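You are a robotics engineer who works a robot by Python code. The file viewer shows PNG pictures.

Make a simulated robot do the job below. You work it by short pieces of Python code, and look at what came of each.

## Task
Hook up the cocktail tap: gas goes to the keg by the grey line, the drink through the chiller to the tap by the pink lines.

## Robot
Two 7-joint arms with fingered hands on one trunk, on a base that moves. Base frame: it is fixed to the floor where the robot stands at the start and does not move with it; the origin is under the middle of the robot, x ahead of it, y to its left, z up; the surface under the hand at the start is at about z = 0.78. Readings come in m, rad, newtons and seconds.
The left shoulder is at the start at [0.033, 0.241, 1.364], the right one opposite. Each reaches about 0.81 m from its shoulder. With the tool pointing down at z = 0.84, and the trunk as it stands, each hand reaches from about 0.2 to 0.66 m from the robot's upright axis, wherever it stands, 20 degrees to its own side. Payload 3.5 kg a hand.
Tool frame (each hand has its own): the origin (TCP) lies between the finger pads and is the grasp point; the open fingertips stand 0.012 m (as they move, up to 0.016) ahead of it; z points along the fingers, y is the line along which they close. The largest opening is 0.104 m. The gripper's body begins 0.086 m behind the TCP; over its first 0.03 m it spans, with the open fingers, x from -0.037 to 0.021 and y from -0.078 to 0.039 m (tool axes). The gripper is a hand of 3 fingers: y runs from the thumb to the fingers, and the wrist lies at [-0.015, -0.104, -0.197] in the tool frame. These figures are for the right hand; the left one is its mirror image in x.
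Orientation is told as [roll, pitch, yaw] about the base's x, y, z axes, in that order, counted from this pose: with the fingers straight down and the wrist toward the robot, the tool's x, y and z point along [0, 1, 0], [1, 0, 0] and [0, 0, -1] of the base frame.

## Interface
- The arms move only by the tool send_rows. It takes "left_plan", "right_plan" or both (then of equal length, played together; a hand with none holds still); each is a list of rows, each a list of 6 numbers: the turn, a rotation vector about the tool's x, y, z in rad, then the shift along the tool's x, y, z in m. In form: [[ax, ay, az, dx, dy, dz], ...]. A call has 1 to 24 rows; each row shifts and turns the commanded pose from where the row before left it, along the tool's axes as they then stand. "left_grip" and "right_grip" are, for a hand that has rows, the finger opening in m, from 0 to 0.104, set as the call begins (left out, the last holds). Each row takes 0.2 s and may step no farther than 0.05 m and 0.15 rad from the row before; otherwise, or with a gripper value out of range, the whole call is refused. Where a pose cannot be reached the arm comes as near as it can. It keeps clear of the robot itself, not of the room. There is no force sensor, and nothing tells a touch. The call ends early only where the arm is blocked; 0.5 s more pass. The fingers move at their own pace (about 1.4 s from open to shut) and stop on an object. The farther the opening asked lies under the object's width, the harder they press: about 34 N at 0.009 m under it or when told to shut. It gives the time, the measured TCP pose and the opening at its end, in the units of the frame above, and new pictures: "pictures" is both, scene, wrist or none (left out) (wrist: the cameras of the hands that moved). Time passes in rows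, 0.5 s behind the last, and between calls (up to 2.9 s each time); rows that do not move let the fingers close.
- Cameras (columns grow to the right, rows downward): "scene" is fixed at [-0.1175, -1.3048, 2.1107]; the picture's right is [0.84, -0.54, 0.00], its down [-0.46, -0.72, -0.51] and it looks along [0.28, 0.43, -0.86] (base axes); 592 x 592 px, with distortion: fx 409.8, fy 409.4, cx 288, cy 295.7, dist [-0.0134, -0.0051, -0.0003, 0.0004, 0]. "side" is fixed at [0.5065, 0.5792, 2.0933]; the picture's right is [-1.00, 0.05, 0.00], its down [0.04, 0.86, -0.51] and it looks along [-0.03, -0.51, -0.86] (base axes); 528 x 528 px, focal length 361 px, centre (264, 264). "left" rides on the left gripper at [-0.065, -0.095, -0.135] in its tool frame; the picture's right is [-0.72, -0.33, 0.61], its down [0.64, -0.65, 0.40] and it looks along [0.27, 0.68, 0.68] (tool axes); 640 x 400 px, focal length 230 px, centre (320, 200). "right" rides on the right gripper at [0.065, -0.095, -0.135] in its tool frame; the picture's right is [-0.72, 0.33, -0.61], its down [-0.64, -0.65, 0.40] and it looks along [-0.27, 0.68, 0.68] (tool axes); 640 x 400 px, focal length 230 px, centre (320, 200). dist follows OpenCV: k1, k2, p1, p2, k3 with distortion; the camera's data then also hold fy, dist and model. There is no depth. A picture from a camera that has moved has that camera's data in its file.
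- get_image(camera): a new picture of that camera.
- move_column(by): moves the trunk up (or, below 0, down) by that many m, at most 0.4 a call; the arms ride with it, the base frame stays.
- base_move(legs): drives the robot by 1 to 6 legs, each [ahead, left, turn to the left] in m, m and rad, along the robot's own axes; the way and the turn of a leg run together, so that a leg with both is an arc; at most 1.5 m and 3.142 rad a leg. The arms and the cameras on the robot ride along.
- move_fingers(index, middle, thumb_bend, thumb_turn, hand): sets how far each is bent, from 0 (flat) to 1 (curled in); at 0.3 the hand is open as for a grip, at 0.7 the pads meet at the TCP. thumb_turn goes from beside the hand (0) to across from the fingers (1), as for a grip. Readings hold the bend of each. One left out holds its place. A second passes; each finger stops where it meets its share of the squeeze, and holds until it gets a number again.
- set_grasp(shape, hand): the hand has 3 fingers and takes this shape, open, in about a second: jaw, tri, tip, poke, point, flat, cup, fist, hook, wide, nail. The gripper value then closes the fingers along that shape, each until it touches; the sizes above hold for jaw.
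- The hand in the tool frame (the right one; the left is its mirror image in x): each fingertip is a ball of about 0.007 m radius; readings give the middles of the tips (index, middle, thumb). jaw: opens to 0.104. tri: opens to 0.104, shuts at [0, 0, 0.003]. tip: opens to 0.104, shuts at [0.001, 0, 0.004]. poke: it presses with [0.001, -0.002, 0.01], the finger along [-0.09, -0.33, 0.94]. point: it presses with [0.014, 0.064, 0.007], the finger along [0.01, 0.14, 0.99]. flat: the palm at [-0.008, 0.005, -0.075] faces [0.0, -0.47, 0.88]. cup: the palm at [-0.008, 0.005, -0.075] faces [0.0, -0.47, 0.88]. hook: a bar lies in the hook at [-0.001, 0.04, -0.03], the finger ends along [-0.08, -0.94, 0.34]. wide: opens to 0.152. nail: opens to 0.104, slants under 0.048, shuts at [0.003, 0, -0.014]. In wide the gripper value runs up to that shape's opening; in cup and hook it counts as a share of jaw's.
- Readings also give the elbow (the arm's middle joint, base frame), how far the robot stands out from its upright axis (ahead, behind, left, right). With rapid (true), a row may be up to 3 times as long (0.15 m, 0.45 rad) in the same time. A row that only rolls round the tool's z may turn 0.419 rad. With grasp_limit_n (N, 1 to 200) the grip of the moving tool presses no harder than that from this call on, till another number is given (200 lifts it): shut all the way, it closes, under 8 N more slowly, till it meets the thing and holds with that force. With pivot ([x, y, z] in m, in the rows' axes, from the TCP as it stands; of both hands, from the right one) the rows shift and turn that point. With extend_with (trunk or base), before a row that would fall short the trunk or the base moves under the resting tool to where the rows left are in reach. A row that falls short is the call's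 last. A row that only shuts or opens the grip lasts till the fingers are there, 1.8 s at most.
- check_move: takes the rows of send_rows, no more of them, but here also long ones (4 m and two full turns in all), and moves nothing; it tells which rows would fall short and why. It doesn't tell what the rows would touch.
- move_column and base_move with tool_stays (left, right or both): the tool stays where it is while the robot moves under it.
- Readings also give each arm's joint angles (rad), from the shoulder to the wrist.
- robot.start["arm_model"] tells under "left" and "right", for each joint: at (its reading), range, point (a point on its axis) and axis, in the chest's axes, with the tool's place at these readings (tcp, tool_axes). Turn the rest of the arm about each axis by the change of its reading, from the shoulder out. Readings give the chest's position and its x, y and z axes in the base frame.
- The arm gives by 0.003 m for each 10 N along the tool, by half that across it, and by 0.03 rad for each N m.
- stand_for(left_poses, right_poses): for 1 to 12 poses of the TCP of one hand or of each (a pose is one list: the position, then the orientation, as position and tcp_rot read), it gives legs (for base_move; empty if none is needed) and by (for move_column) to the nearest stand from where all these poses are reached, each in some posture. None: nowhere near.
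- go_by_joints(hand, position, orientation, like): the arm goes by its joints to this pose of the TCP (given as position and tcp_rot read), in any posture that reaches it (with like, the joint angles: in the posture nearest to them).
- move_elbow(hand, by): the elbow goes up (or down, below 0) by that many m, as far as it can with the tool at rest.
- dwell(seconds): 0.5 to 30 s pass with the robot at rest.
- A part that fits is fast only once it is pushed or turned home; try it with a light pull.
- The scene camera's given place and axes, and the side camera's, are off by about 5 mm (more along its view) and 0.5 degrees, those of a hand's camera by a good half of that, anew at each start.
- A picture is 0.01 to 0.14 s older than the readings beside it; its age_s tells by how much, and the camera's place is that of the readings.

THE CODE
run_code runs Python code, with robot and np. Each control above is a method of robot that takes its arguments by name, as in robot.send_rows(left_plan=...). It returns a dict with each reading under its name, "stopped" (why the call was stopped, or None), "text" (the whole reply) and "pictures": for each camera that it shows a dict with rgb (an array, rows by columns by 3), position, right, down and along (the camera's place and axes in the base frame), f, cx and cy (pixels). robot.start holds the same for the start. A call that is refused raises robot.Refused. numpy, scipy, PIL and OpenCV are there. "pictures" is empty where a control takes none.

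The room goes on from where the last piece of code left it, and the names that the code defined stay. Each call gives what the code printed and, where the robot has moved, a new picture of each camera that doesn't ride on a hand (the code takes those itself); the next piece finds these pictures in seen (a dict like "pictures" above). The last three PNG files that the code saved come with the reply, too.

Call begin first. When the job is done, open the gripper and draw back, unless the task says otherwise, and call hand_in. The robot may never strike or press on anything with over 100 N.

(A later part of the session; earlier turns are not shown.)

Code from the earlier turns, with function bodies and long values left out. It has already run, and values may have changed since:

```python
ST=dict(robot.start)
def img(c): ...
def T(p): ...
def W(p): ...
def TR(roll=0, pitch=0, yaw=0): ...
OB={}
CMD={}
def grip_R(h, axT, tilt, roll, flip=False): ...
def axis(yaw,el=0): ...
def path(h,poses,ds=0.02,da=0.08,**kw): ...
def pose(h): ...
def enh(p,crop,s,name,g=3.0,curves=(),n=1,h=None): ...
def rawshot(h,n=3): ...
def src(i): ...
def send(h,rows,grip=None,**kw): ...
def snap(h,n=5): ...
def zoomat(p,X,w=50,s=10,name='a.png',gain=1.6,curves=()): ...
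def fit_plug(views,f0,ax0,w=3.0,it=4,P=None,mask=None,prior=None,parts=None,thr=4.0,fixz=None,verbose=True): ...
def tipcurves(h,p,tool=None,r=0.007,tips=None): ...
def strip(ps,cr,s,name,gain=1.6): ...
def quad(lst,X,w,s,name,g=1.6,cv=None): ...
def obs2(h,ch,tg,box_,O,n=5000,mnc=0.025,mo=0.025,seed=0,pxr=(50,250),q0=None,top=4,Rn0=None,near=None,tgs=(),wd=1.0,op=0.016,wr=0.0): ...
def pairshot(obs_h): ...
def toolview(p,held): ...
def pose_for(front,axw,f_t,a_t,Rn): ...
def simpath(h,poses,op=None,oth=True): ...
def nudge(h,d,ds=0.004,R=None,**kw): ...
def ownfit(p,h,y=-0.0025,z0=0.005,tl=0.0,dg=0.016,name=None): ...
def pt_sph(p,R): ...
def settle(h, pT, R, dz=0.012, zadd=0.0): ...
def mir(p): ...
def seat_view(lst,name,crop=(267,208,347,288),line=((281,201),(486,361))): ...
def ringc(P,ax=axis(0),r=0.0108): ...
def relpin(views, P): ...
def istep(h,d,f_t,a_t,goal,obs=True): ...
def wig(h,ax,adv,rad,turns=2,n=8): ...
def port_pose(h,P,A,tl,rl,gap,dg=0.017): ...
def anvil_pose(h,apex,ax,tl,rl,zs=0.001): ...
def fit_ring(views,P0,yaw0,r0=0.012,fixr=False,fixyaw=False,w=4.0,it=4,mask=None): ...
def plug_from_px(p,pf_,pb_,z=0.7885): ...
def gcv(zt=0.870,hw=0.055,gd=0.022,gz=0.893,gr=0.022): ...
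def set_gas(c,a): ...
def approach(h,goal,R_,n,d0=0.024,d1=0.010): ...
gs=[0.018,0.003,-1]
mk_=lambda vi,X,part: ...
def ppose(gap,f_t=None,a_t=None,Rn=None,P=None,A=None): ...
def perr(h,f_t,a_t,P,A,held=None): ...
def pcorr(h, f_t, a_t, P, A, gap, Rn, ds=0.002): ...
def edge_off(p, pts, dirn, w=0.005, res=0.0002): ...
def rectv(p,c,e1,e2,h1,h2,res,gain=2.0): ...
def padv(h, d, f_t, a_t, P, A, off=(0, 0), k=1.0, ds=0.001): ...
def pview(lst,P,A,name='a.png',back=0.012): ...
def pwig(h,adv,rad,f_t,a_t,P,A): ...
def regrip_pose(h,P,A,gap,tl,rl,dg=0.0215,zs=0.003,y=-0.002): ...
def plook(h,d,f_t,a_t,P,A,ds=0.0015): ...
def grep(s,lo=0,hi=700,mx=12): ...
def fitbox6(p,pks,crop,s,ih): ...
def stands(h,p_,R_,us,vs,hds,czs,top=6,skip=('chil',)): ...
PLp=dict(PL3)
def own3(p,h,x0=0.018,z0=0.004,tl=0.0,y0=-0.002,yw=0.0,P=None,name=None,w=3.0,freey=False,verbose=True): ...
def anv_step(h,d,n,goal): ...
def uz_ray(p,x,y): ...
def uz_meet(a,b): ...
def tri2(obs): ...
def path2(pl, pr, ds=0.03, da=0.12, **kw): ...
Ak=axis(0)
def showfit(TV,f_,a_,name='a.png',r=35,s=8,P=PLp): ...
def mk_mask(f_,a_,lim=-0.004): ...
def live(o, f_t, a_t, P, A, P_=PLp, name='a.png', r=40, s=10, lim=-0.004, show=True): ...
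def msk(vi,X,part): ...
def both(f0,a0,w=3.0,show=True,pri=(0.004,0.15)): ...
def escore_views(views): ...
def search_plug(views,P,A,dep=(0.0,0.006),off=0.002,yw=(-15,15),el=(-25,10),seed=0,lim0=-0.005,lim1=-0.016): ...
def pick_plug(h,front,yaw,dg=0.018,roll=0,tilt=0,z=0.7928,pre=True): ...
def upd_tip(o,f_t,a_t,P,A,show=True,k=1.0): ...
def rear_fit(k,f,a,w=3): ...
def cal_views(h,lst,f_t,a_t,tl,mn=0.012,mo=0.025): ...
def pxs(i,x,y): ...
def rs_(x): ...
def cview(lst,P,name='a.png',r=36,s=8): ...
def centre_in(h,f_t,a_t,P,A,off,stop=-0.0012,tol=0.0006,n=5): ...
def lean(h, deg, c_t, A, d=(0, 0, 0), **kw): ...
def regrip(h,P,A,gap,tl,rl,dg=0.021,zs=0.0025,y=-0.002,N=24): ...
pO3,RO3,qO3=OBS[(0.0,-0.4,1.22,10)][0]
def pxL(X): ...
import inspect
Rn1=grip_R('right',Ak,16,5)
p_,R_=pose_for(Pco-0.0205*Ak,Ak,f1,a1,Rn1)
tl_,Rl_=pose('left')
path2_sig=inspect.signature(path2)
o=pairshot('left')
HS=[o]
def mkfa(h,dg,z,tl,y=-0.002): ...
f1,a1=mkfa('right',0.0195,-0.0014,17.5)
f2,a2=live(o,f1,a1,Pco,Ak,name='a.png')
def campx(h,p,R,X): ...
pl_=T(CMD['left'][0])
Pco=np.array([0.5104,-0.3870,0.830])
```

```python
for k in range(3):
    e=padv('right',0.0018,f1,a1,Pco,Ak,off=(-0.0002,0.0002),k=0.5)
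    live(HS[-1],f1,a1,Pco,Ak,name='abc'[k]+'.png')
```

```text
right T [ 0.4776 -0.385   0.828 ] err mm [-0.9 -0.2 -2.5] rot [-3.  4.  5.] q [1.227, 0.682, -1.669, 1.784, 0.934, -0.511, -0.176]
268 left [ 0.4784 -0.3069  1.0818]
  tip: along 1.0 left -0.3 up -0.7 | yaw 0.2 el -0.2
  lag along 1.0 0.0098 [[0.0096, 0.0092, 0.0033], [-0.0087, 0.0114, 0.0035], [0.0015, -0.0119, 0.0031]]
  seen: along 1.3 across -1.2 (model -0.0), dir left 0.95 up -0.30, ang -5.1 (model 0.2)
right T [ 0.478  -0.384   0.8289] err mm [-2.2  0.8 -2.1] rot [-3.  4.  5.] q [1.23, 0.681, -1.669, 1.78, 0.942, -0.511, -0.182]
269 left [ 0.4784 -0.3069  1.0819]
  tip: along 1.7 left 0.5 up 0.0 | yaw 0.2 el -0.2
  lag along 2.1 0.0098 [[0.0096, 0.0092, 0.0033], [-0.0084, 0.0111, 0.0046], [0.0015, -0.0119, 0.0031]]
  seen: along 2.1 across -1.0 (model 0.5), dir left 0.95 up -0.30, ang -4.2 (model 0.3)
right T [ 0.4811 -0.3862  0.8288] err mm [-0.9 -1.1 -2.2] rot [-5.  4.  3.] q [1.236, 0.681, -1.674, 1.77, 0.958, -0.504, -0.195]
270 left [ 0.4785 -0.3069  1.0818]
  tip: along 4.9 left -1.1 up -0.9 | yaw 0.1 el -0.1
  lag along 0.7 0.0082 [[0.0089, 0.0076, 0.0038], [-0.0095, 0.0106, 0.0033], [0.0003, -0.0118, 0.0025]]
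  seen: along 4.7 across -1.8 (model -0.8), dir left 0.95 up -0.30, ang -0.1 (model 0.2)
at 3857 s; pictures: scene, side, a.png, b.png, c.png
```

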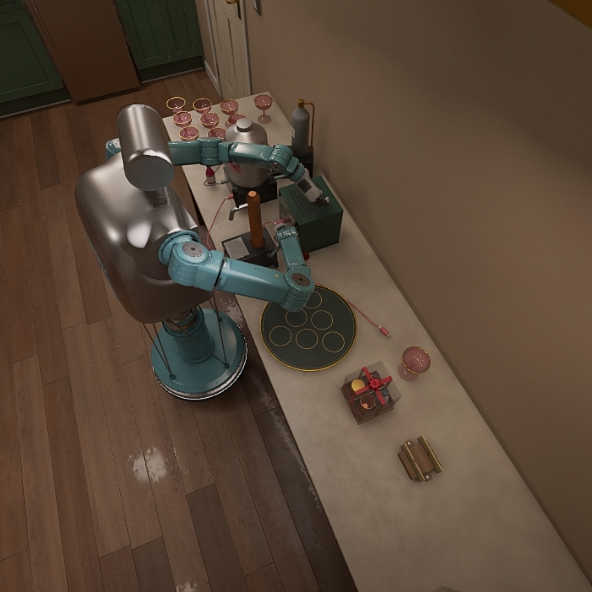

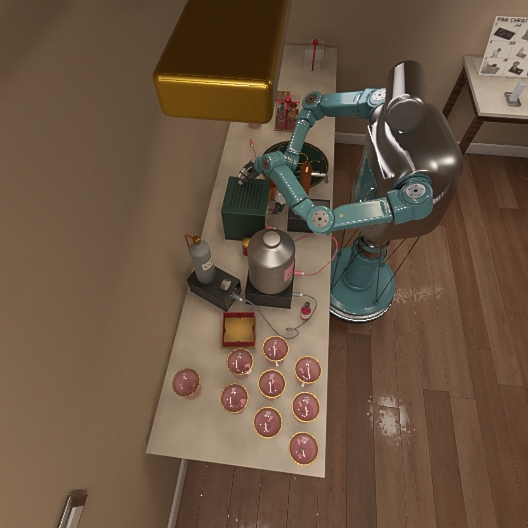

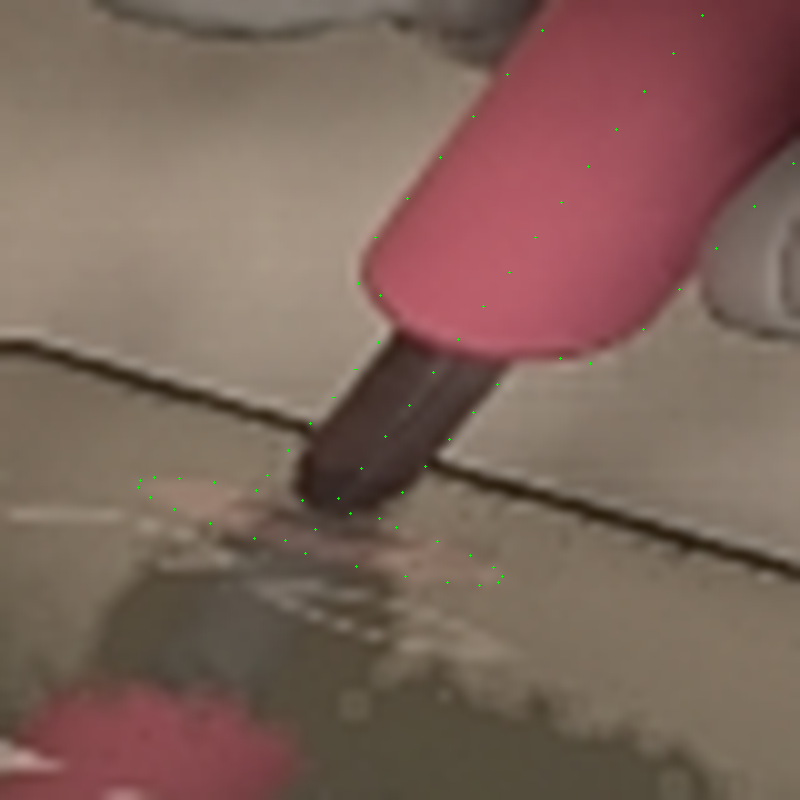

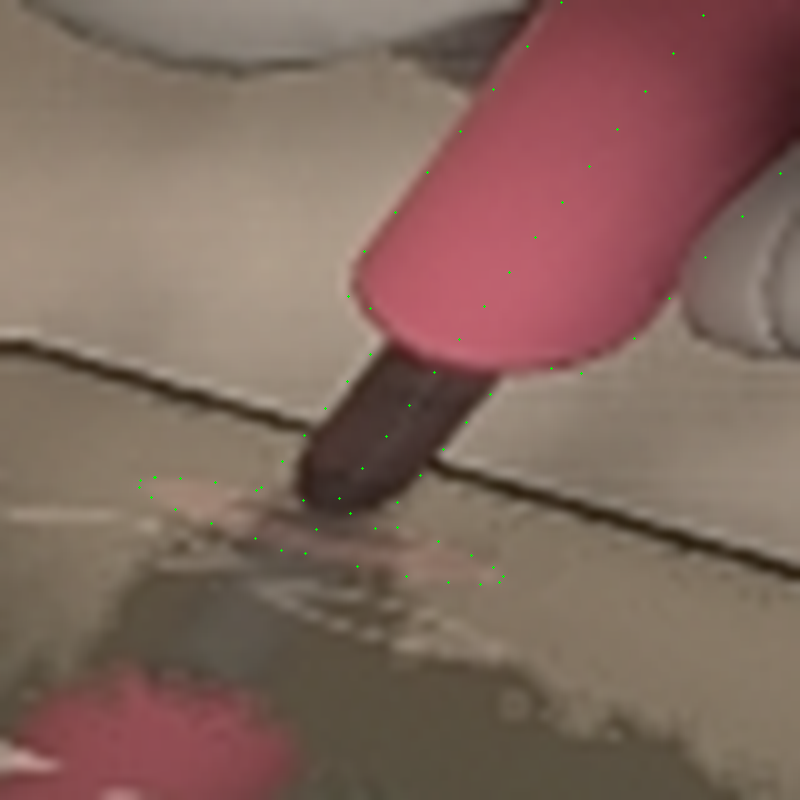

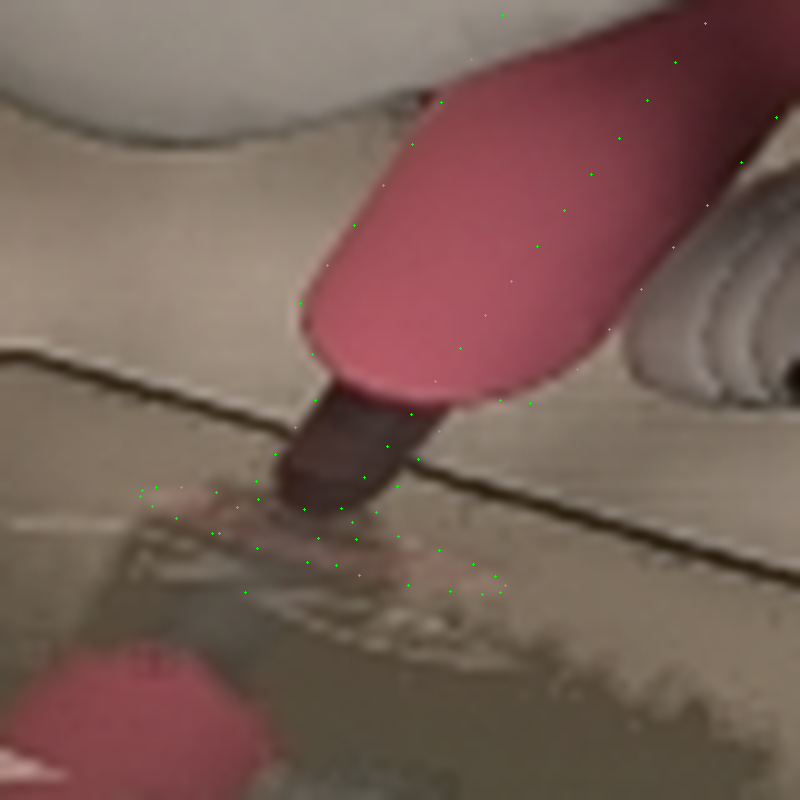

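```python
o=HS[-1]
enh(o,(440,0,640,160),5,'a.png',g=1.3)
enh(o['own'],(240,190,380,310),7,'b.png',g=1.8)
enh(HS[0],(440,0,640,160),5,'c.png',g=1.3)
```

```text
at 3857 s; pictures: a.png, b.png, c.png
```

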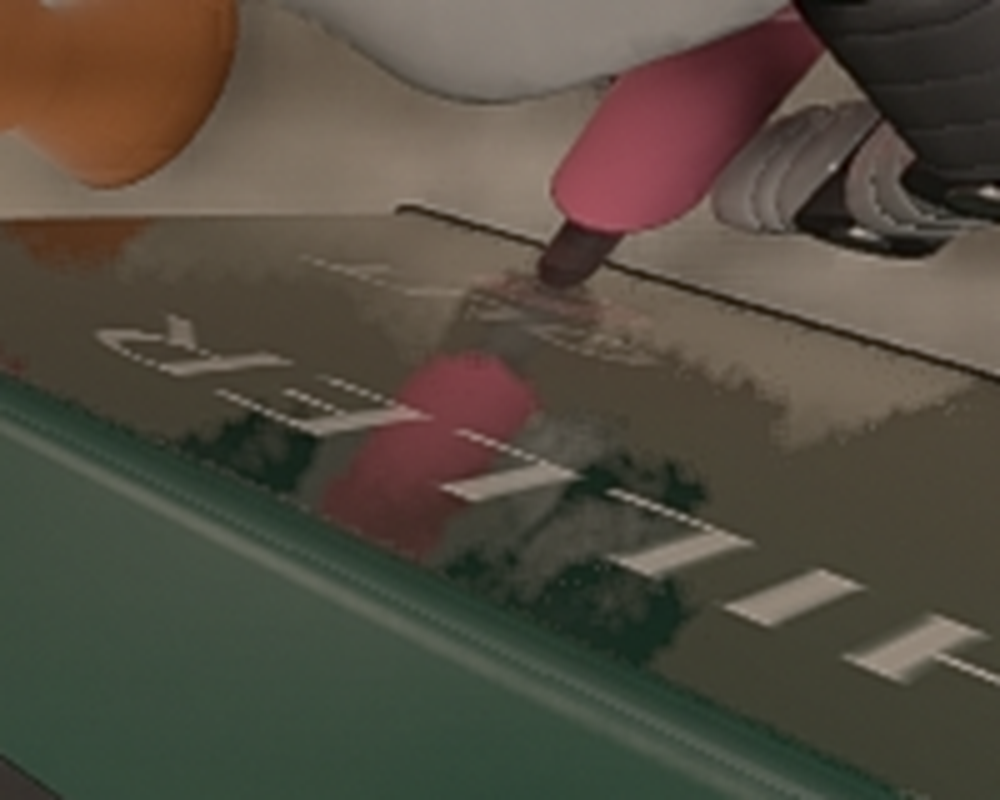

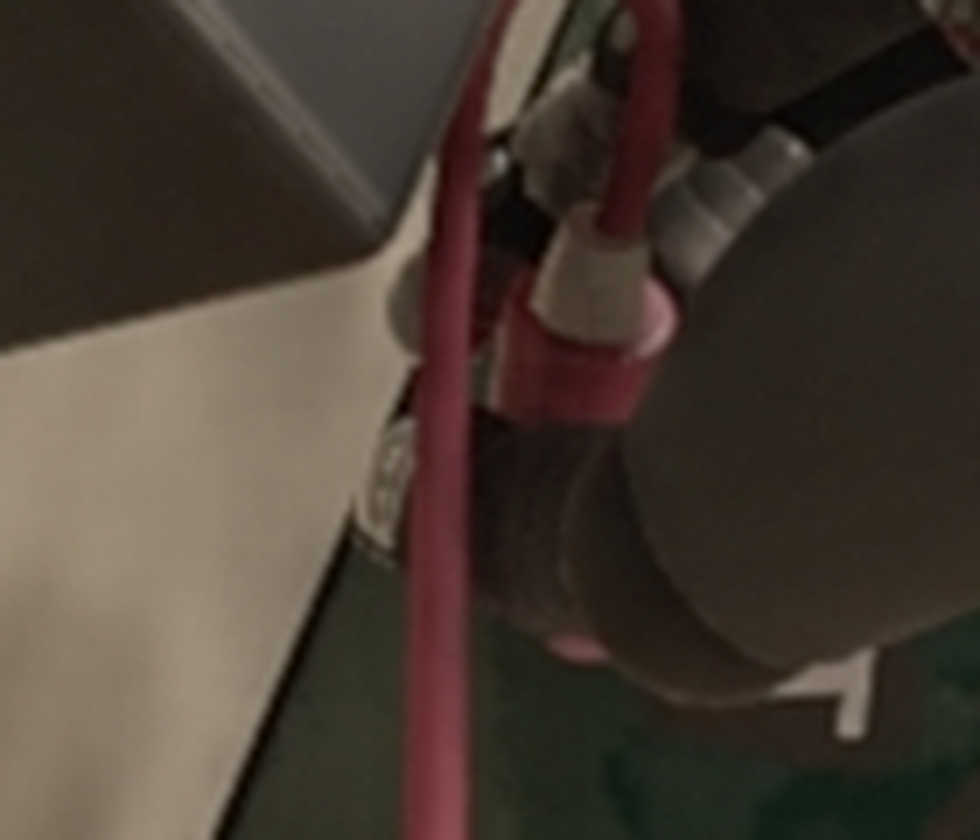

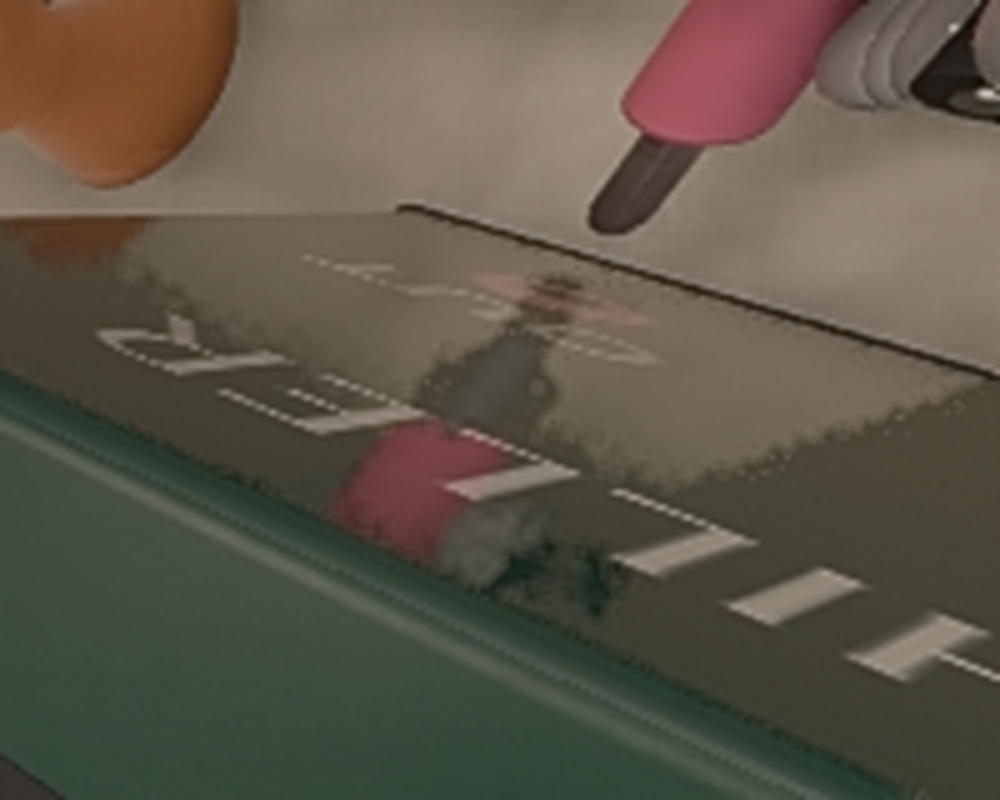

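```python
import re
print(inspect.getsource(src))
n_=max(int(m.group(1)) for k in __import__('linecache').cache for m in [re.search(r'(\d+)',k)] if m and 'code' in k)
print(n_)
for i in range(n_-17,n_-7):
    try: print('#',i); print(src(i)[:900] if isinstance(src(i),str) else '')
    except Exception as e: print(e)
own3(HS[-1]['own'],'right',0.018,-0.003,48,P=PLp,name='a.png',w=4)
```

```text
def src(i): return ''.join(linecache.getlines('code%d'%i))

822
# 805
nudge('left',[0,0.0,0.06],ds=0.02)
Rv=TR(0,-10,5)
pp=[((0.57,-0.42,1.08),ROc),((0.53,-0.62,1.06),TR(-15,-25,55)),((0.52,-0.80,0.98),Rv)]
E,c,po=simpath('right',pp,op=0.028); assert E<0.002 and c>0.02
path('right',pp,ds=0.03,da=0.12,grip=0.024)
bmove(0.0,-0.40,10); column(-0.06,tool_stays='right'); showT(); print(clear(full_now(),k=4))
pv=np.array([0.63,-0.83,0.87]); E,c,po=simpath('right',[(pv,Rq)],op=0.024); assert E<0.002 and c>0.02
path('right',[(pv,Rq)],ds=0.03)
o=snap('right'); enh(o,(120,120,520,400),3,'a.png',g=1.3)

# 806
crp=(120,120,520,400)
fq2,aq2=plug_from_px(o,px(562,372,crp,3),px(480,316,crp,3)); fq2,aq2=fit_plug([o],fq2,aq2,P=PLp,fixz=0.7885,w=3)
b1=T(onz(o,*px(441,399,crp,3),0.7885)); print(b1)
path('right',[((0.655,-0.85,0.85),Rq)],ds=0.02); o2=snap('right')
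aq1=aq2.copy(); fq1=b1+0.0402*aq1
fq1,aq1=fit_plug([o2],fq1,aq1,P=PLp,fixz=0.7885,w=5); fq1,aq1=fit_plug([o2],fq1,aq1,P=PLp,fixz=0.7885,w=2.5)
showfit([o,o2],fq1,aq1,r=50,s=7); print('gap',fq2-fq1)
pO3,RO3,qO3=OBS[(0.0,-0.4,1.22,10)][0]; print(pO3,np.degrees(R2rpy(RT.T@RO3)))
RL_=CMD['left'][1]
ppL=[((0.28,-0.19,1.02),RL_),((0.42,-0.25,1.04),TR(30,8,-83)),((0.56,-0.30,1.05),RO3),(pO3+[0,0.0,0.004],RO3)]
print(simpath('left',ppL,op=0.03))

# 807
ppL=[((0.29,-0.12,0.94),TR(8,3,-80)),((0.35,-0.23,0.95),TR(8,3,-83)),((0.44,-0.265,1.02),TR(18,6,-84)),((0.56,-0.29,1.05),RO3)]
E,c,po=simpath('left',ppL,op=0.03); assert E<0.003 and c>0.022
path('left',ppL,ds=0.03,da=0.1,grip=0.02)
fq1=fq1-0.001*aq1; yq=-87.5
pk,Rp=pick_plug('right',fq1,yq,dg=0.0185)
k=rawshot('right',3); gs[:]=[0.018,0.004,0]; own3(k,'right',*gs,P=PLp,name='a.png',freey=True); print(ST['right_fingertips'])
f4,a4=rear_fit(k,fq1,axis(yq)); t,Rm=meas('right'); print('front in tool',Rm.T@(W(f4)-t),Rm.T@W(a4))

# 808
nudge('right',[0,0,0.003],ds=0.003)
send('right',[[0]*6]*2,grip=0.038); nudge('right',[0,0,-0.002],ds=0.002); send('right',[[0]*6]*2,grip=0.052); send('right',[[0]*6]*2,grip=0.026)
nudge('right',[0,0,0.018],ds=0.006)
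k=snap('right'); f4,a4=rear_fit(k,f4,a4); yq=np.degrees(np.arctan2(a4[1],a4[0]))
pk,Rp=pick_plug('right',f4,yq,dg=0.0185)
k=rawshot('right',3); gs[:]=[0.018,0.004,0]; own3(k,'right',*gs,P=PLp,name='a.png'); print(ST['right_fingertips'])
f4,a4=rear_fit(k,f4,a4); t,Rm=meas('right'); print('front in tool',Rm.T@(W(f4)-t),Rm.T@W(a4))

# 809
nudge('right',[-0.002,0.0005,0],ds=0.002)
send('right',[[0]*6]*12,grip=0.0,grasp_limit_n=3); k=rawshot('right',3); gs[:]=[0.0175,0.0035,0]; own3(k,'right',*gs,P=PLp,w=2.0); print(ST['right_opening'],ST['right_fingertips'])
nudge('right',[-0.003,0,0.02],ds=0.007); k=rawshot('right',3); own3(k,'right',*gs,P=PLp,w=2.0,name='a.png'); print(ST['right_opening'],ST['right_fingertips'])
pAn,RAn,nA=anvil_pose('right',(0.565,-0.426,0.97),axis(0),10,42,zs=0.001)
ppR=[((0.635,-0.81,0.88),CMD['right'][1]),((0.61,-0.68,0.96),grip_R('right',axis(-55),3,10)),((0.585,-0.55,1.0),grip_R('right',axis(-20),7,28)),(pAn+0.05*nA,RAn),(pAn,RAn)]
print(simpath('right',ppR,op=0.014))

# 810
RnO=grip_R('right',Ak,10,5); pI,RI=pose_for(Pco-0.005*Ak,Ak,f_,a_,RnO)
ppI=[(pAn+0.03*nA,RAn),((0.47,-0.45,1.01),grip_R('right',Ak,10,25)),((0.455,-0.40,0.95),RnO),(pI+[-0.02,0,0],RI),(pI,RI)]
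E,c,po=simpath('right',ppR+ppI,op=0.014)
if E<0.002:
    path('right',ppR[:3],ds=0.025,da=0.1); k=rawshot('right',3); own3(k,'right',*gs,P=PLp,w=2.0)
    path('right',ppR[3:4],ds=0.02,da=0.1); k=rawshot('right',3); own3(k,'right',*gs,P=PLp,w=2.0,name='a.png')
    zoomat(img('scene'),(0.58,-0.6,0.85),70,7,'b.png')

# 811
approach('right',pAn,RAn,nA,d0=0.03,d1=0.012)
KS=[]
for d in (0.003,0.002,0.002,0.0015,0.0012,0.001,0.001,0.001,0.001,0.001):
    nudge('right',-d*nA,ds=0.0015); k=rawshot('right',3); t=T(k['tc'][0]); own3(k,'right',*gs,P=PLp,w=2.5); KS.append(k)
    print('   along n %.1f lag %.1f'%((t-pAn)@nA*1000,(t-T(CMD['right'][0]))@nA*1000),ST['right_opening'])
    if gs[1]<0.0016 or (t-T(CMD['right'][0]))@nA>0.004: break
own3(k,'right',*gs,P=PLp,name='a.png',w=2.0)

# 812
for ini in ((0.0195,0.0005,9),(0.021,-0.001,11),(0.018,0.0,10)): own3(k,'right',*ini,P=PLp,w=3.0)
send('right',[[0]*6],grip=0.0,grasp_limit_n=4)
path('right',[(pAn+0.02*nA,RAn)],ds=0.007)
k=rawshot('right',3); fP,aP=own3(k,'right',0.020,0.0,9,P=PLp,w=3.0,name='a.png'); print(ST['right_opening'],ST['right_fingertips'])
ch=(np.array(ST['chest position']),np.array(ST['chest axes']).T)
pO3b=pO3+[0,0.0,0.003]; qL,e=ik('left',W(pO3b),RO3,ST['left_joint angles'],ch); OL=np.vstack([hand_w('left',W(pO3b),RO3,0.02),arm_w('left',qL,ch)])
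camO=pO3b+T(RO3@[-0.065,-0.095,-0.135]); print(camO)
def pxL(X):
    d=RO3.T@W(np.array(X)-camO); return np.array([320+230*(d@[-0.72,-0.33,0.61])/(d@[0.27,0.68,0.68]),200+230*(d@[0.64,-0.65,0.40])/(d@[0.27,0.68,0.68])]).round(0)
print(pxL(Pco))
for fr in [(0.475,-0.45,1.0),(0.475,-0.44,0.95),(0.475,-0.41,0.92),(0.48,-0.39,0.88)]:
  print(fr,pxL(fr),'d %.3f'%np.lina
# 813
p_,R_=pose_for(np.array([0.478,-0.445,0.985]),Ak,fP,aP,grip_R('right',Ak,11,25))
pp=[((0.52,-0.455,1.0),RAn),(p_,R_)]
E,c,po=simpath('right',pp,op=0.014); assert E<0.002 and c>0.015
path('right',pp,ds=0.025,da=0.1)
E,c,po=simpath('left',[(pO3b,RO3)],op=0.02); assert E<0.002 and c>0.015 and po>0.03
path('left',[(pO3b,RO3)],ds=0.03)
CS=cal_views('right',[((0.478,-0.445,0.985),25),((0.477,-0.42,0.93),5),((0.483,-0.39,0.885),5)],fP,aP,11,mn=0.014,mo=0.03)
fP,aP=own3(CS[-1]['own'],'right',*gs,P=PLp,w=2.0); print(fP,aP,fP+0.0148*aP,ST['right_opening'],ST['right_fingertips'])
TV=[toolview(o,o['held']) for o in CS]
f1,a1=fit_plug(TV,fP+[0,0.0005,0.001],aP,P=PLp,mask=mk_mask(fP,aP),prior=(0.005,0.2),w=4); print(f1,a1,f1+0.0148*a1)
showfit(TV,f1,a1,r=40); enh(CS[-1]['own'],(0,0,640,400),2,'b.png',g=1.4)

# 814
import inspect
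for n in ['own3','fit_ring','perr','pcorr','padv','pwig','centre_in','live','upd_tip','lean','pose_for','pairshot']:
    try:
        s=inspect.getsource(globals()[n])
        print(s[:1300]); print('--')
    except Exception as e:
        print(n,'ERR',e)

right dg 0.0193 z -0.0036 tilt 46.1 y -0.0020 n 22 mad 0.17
at 3857 s; pictures: a.png
```

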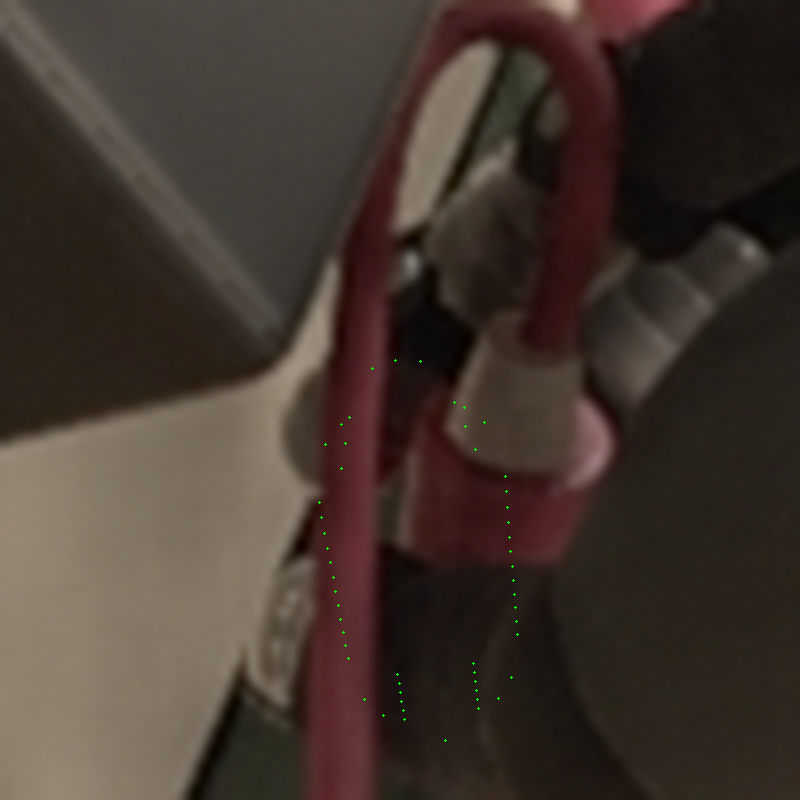

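```python
nudge('right',[-0.008,0,0.002],ds=0.003)
E,c,po=simpath('left',[((0.56,-0.29,1.05),RO3)],op=0.02); assert E<0.003 and c>0.015 and po>0.03
path('left',[((0.56,-0.29,1.05),RO3)],ds=0.03)
pp=[((0.472,-0.39,0.90),grip_R('right',Ak,13,5)),((0.468,-0.43,0.97),grip_R('right',Ak,11,20)),((0.50,-0.55,0.98),grip_R('right',Ak,15,15)),((0.60,-0.61,0.90),grip_R('right',axis(-10),30,5)),((0.65,-0.61,0.83),grip_R('right',axis(-10),35,0))]
E,c,po=simpath('right',pp+[((0.65,-0.61,0.80),pp[-1][1])],op=0.014)
if E<0.002 and po>0.02:
    path('right',pp,ds=0.02,da=0.08)
k=snap('right'); enh(k,(0,0,640,400),2,'a.png',g=1.4); print(ST['right_opening'],ST['right_fingertips'])
zoomat(img('scene'),(0.56,-0.66,0.80),80,6,'b.png')
print({n:OB[n] for n in ('sbottle','jigger') if n in OB})
for v_ in (-0.44,-0.455,-0.47):
  for ro in (0,8):
    print(v_,ro); simpath('right',[((0.462,v_,0.95),grip_R('right',Ak,7,ro)),((0.462,v_,0.83),grip_R('right',Ak,7,ro))],op=0.014)
```

```text
right T [ 0.4725 -0.3858  0.8329] err mm [-1.6 -0.7 -0.1] rot [-3.  2.  4.] q [1.22, 0.695, -1.658, 1.812, 0.913, -0.527, -0.157]
sim left ikerr 0.0000 [(0.0376, 'a:keg'), (0.0378, 'h:chil'), (0.0528, 'a:kegn'), (0.0767, 'a:tower')] other 0.103 q [ 1.28  0.4  -1.05  1.77 -2.23  1.19  2.34]
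left T [ 0.5588 -0.2888  1.0492] err mm [-1.2  1.2 -0.8] rot [-0.  5.  4.] q [1.278, 0.398, -1.049, 1.775, -2.224, 1.196, 2.344]
sim right ikerr 0.0000 [(0.0172, 'h:chil'), (0.0292, 'h:tapb'), (0.0304, 'h:tower'), (0.0425, 'a:chil')] other 0.075 q [ 1.38  0.75 -1.63  1.9   1.2  -0.63 -0.24]
sim right ikerr 0.0001 [(0.0195, 'h:chil'), (0.0392, 'h:tower'), (0.0644, 'h:tapb'), (0.0788, 'h:spout')] other 0.075 q [ 1.32  1.02 -1.46  2.02  1.7  -0.5  -0.67]
sim right ikerr 0.0000 [(0.0218, 'h:chil'), (0.071, 'h:tower'), (0.0875, 'h:jigger'), (0.1142, 'h:sbottle')] other 0.101 q [ 1.27  1.27 -1.34  1.94  2.03 -0.68 -1.13]
sim right ikerr 0.0000 [(0.0817, 'h:jigger'), (0.0944, 'h:tray'), (0.0998, 'h:chil'), (0.1076, 'h:table')] other 0.190 q [ 1.22  1.16 -1.45  1.69  1.58 -0.42 -1.  ]
sim right ikerr 0.0000 [(0.036, 'h:table'), (0.0541, 'h:tray'), (0.059, 'h:apron'), (0.0915, 'h:jigger')] other 0.255 q [ 1.14  0.94 -1.47  1.37  1.58 -0.33 -1.18]
sim right ikerr 0.0000 [(0.006, 'h:table'), (0.029, 'h:apron'), (0.0346, 'h:tray'), (0.0943, 'a:tray')] other 0.282 q [ 1.07  0.89 -1.43  1.27  1.67 -0.3  -1.33]
right T [ 0.6502 -0.6105  0.8288] err mm [ 0.2 -0.5 -1.2] rot [-1.  2.  1.] q [1.178, 0.941, -1.539, 1.361, 1.616, -0.297, -1.189]
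271 right [ 0.4987 -0.6822  0.9058]
0.0 [[0.0091, 0.0042, 0.003], [-0.0091, 0.0039, 0.0029], [0.0002, -0.0066, 0.0017]]
b.png (253, 217, 413, 377) 6
{'sbottle': ('c', array([ 0.39  , -0.5   ,  0.8325]), 0.017, 0.05249999999999999), 'jigger': ('c', array([ 0.505, -0.495,  0.825]), 0.022, 0.044999999999999984)}
-0.44 0
sim right ikerr 0.0001 [(0.0039, 'h:chil'), (0.0182, 'h:jigger'), (0.0425, 'h:tower'), (0.0483, 'h:table')] other 0.078 q [ 1.45  0.87 -1.53  1.98  1.48 -0.86 -0.36]
sim right ikerr 0.0000 [(0.0137, 'h:tapb'), (0.0147, 'h:jigger'), (0.0214, 'h:chil'), (0.0425, 'h:tower')] other 0.090 q [ 1.24  0.79 -1.63  1.79  1.34 -0.64 -0.47]
-0.44 8
sim right ikerr 0.0001 [(0.007, 'h:chil'), (0.019, 'h:jigger'), (0.0477, 'h:tower'), (0.0485, 'h:table')] other 0.088 q [ 1.41  0.94 -1.53  1.98  1.58 -0.7  -0.49]
sim right ikerr 0.0000 [(0.0119, 'h:jigger'), (0.0146, 'h:tapb'), (0.0226, 'h:chil'), (0.0477, 'h:tower')] other 0.100 q [ 1.19  0.84 -1.61  1.77  1.53 -0.5  -0.69]
-0.455 0
sim right ikerr 0.0001 [(0.0092, 'h:chil'), (0.0196, 'h:jigger'), (0.0483, 'h:table'), (0.05, 'h:tower')] other 0.091 q [ 1.46  0.91 -1.53  1.99  1.51 -0.85 -0.41]
sim right ikerr 0.0000 [(0.0117, 'h:jigger'), (0.0137, 'h:tapb'), (0.0231, 'h:chil'), (0.0681, 'a:chil')] other 0.102 q [ 1.24  0.83 -1.63  1.8   1.37 -0.63 -0.52]
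-0.455 8
sim right ikerr 0.0000 [(0.0121, 'h:chil'), (0.0203, 'h:jigger'), (0.0485, 'h:table'), (0.0552, 'h:tower')] other 0.102 q [ 1.41  0.99 -1.53  1.99  1.62 -0.7  -0.55]
sim right ikerr 0.0000 [(0.0114, 'h:jigger'), (0.0146, 'h:tapb'), (0.0268, 'h:chil'), (0.0647, 'a:sbottle')] other 0.112 q [ 1.18  0.89 -1.61  1.78  1.58 -0.49 -0.75]
-0.47 0
sim right ikerr 0.0001 [(0.018, 'h:chil'), (0.022, 'h:jigger'), (0.05, 'h:table'), (0.0581, 'h:tray')] other 0.104 q [ 1.46  0.96 -1.53  2.    1.54 -0.85 -0.45]
sim right ikerr 0.0000 [(0.0115, 'h:jigger'), (0.0139, 'h:tapb'), (0.0275, 'h:chil'), (0.0723, 'a:sbottle')] other 0.114 q [ 1.24  0.87 -1.63  1.81  1.41 -0.63 -0.57]
-0.47 8
sim right ikerr 0.0000 [(0.0219, 'h:chil'), (0.0233, 'h:jigger'), (0.0503, 'h:table'), (0.0577, 'h:tray')] other 0.115 q [ 1.4   1.03 -1.53  2.    1.66 -0.7  -0.61]
sim right ikerr 0.0000 [(0.0117, 'h:jigger'), (0.0158, 'h:tapb'), (0.0287, 'h:chil'), (0.0705, 'a:sbottle')] other 0.125 q [ 1.18  0.93 -1.6   1.79  1.64 -0.5  -0.82]
at 3868 s; pictures: scene, side, a.png, b.png
```

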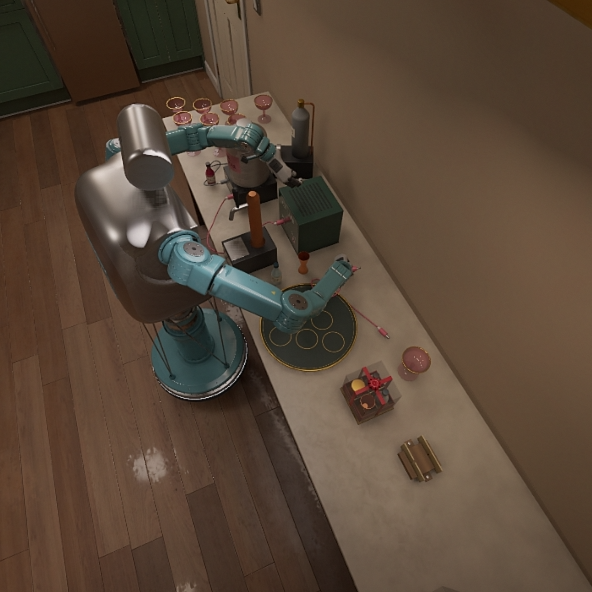

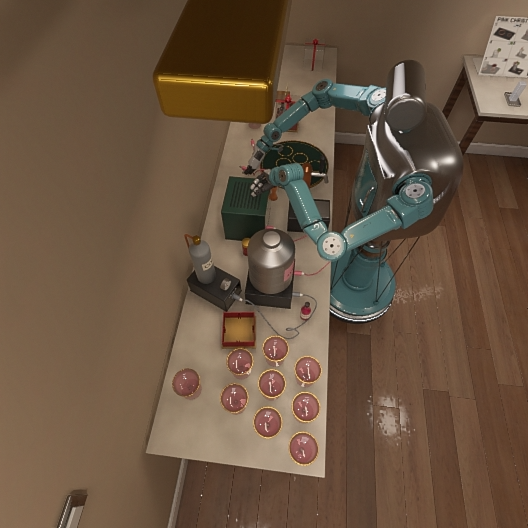

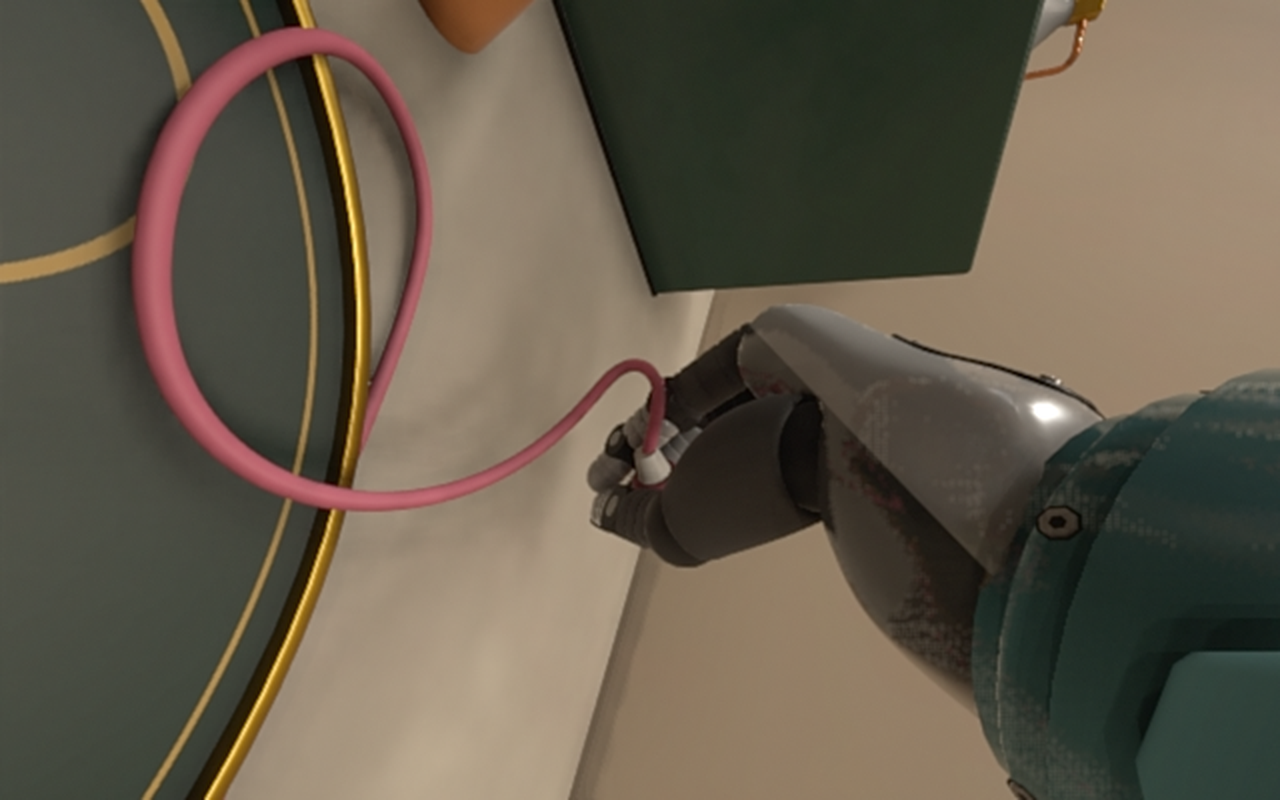

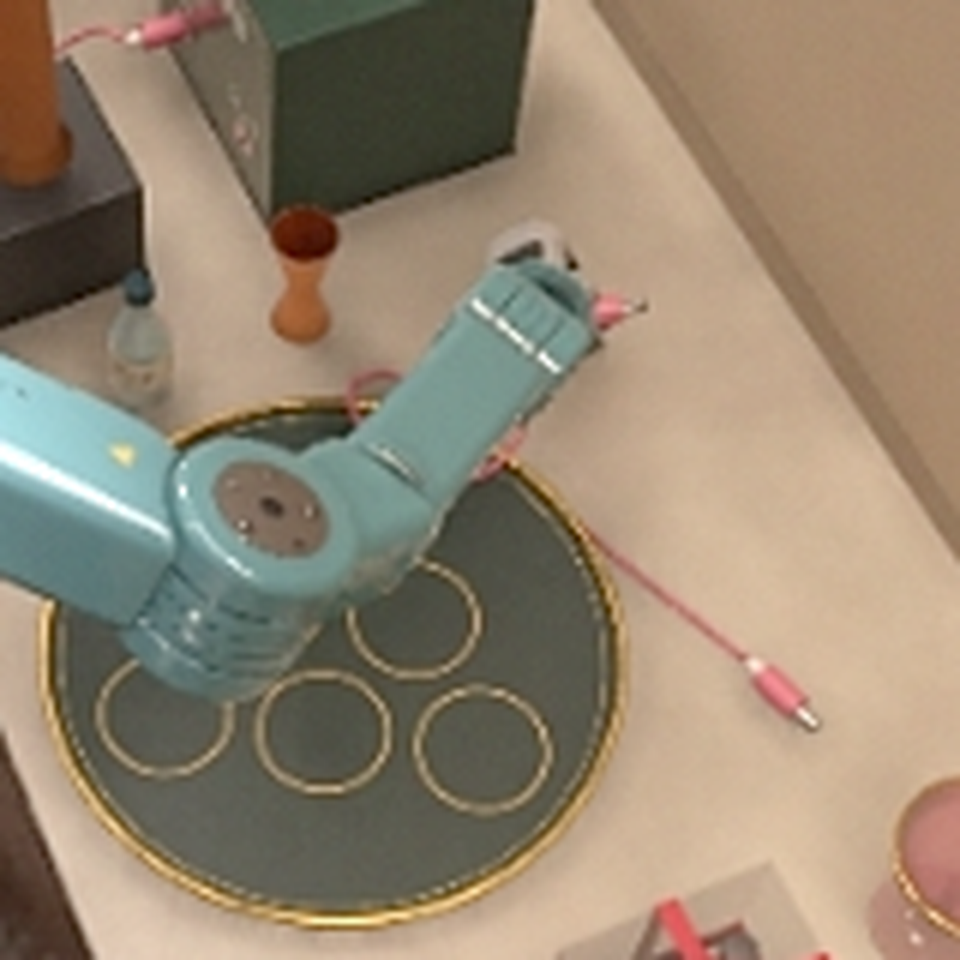

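```python
Rd_=CMD['right'][1]
path('right',[((0.645,-0.60,0.81),Rd_),((0.645,-0.60,0.7985),Rd_)],ds=0.006)
send('right',[[0]*6]*3,grip=0.018,grasp_limit_n=3); send('right',[[0]*6]*3,grip=0.03); send('right',[[0]*6]*2,grip=0.05)
k=rawshot('right',1); enh(k,(200,120,440,320),4,'b.png',g=1.4)
path('right',[((0.64,-0.60,0.83),Rd_),((0.635,-0.61,0.875),grip_R('right',axis(-10),10,0))],ds=0.012,da=0.08)
k=snap('right'); enh(k,(0,0,640,400),2,'a.png',g=1.4)
```

```text
right T [ 0.6451 -0.6012  0.7975] err mm [ 0.1 -1.2 -1. ] rot [-1.  2.  1.] q [1.147, 0.888, -1.581, 1.307, 1.632, -0.227, -1.21]
right T [ 0.6344 -0.6111  0.8757] err mm [-0.6 -1.1  0.7] rot [-3.  0.  1.] q [1.347, 0.859, -1.497, 1.122, 2.012, -0.864, -1.285]
272 right [ 0.5283 -0.6923  1.0011]
at 3876 s; pictures: scene, side, b.png, a.png
```

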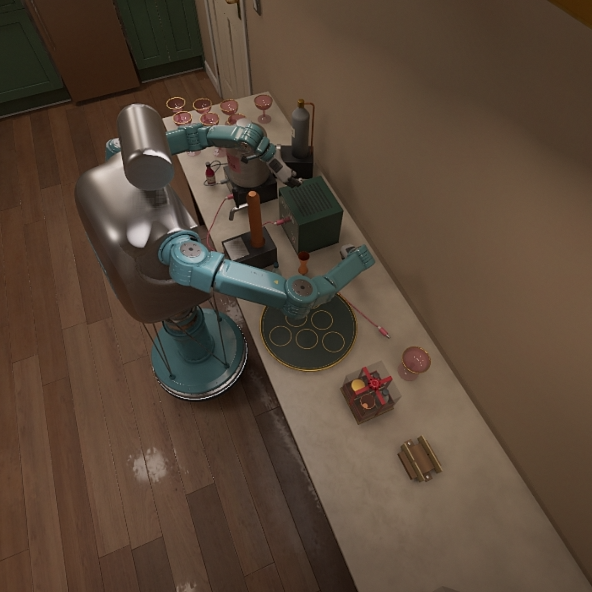

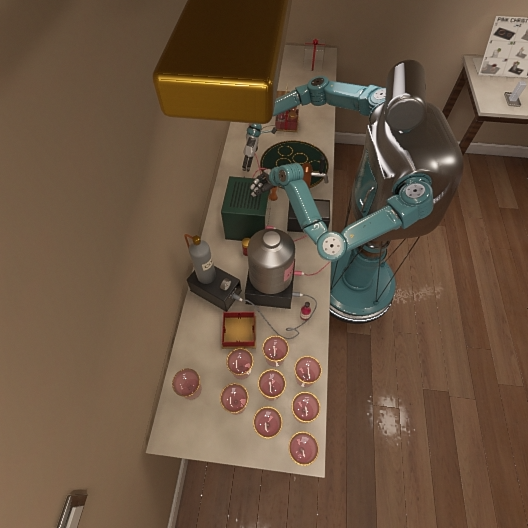

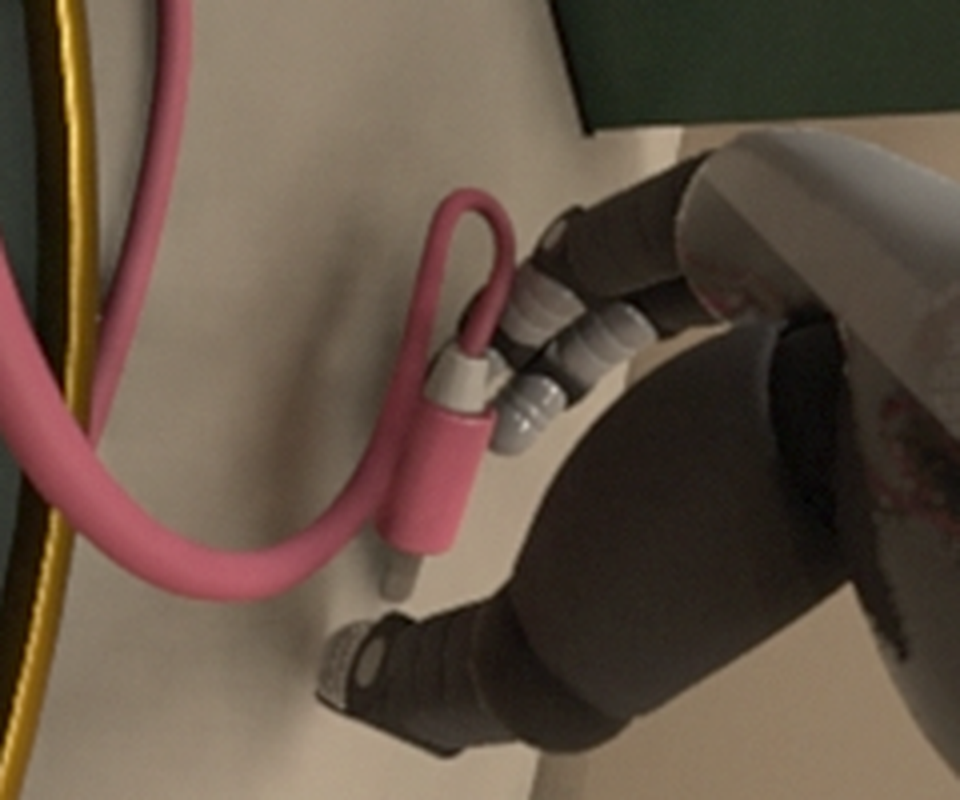

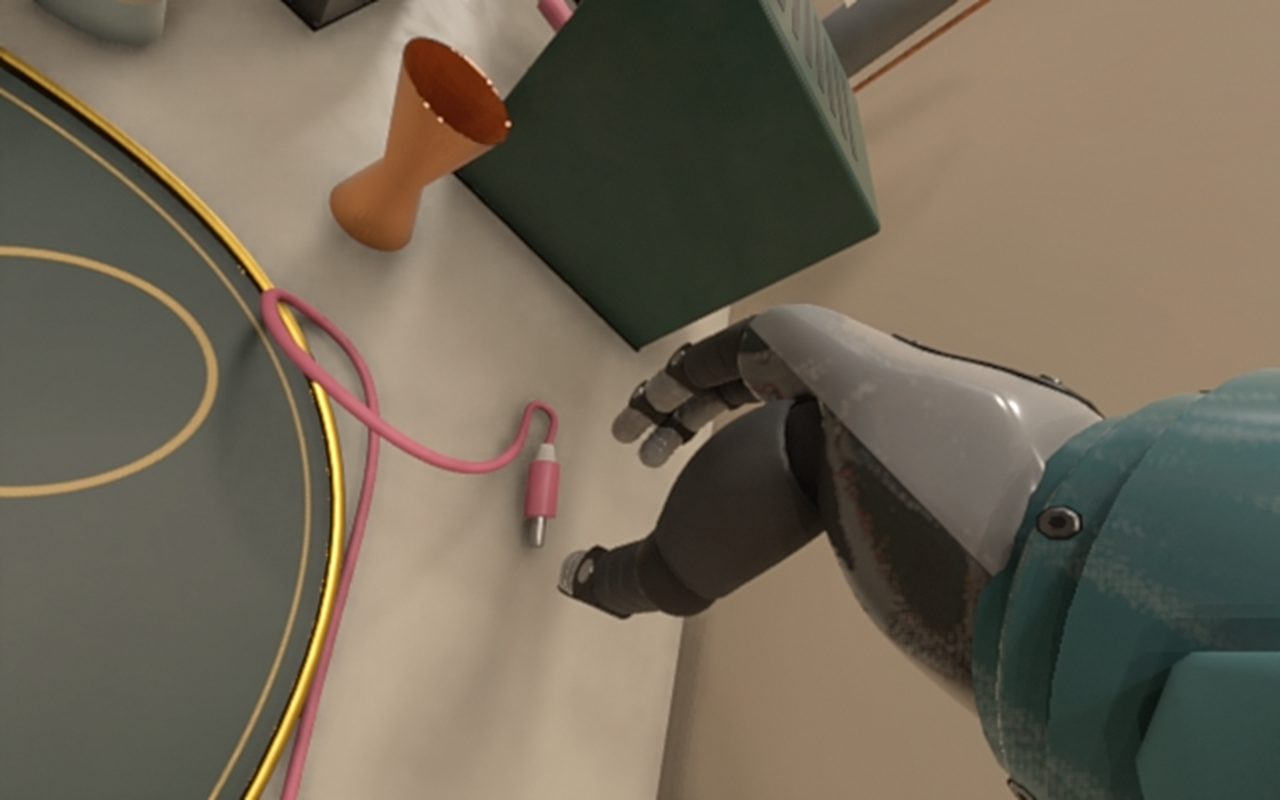

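```python
fq1,aq1=plug_from_px(k,(541/2,515/2),(545/2,458/2)); fq1,aq1=fit_plug([k],fq1,aq1,P=PLp,fixz=0.7885,w=3)
k1_=k
yq=np.degrees(np.arctan2(aq1[1],aq1[0])); Rq=grip_R('right',axis(yq),0,0); pv=fq1-0.0185*aq1; pv[2]=0.845
E,c,po=simpath('right',[(pv+[0,0,0.03],Rq),(pv,Rq)],op=0.028); assert E<0.002 and c>0.015
path('right',[(pv+[0,0,0.03],Rq),(pv,Rq)],ds=0.02,da=0.1,grip=0.026)
k=snap('right'); f4,a4=fit_plug([k],fq1,aq1,P=PLp,fixz=0.7885,w=3); f5,a5=fit_plug([k,k1_],fq1,aq1,P=PLp,w=3)
zoomat(k,fq1-0.025*aq1,70,7,'a.png'); zoomat(k1_,fq1-0.025*aq1,70,7,'b.png')
```

```text
plug front [ 0.6537 -0.6003  0.7885] yaw -71.5 el 0.0 n 52 mad 0.17
sim right ikerr 0.0001 [(0.0809, 'h:tray'), (0.0834, 'h:table'), (0.1064, 'h:apron'), (0.1573, 'a:chil')] other 0.186 q [ 1.43  0.85 -1.66  1.44  1.01 -0.72  0.71]
sim right ikerr 0.0000 [(0.0536, 'h:table'), (0.068, 'h:tray'), (0.0766, 'h:apron'), (0.135, 'a:jigger')] other 0.190 q [ 1.37  0.82 -1.67  1.38  0.97 -0.66  0.73]
right T [ 0.6482 -0.5837  0.8431] err mm [ 0.4 -1.  -1.9] rot [-3.  1.  1.] q [1.445, 0.81, -1.798, 1.375, 0.993, -0.611, 0.78]
273 right [ 0.5329 -0.5517  0.984 ]
plug front [ 0.6539 -0.6021  0.7885] yaw -72.2 el 0.0 n 46 mad 0.13
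plug front [ 0.6558 -0.5996  0.7852] yaw -65.5 el -8.9 n 104 mad 0.25
a.png (201, 186, 341, 326) 7
b.png (201, 165, 341, 305) 7
at 3879 s; pictures: scene, side, a.png, b.png
```

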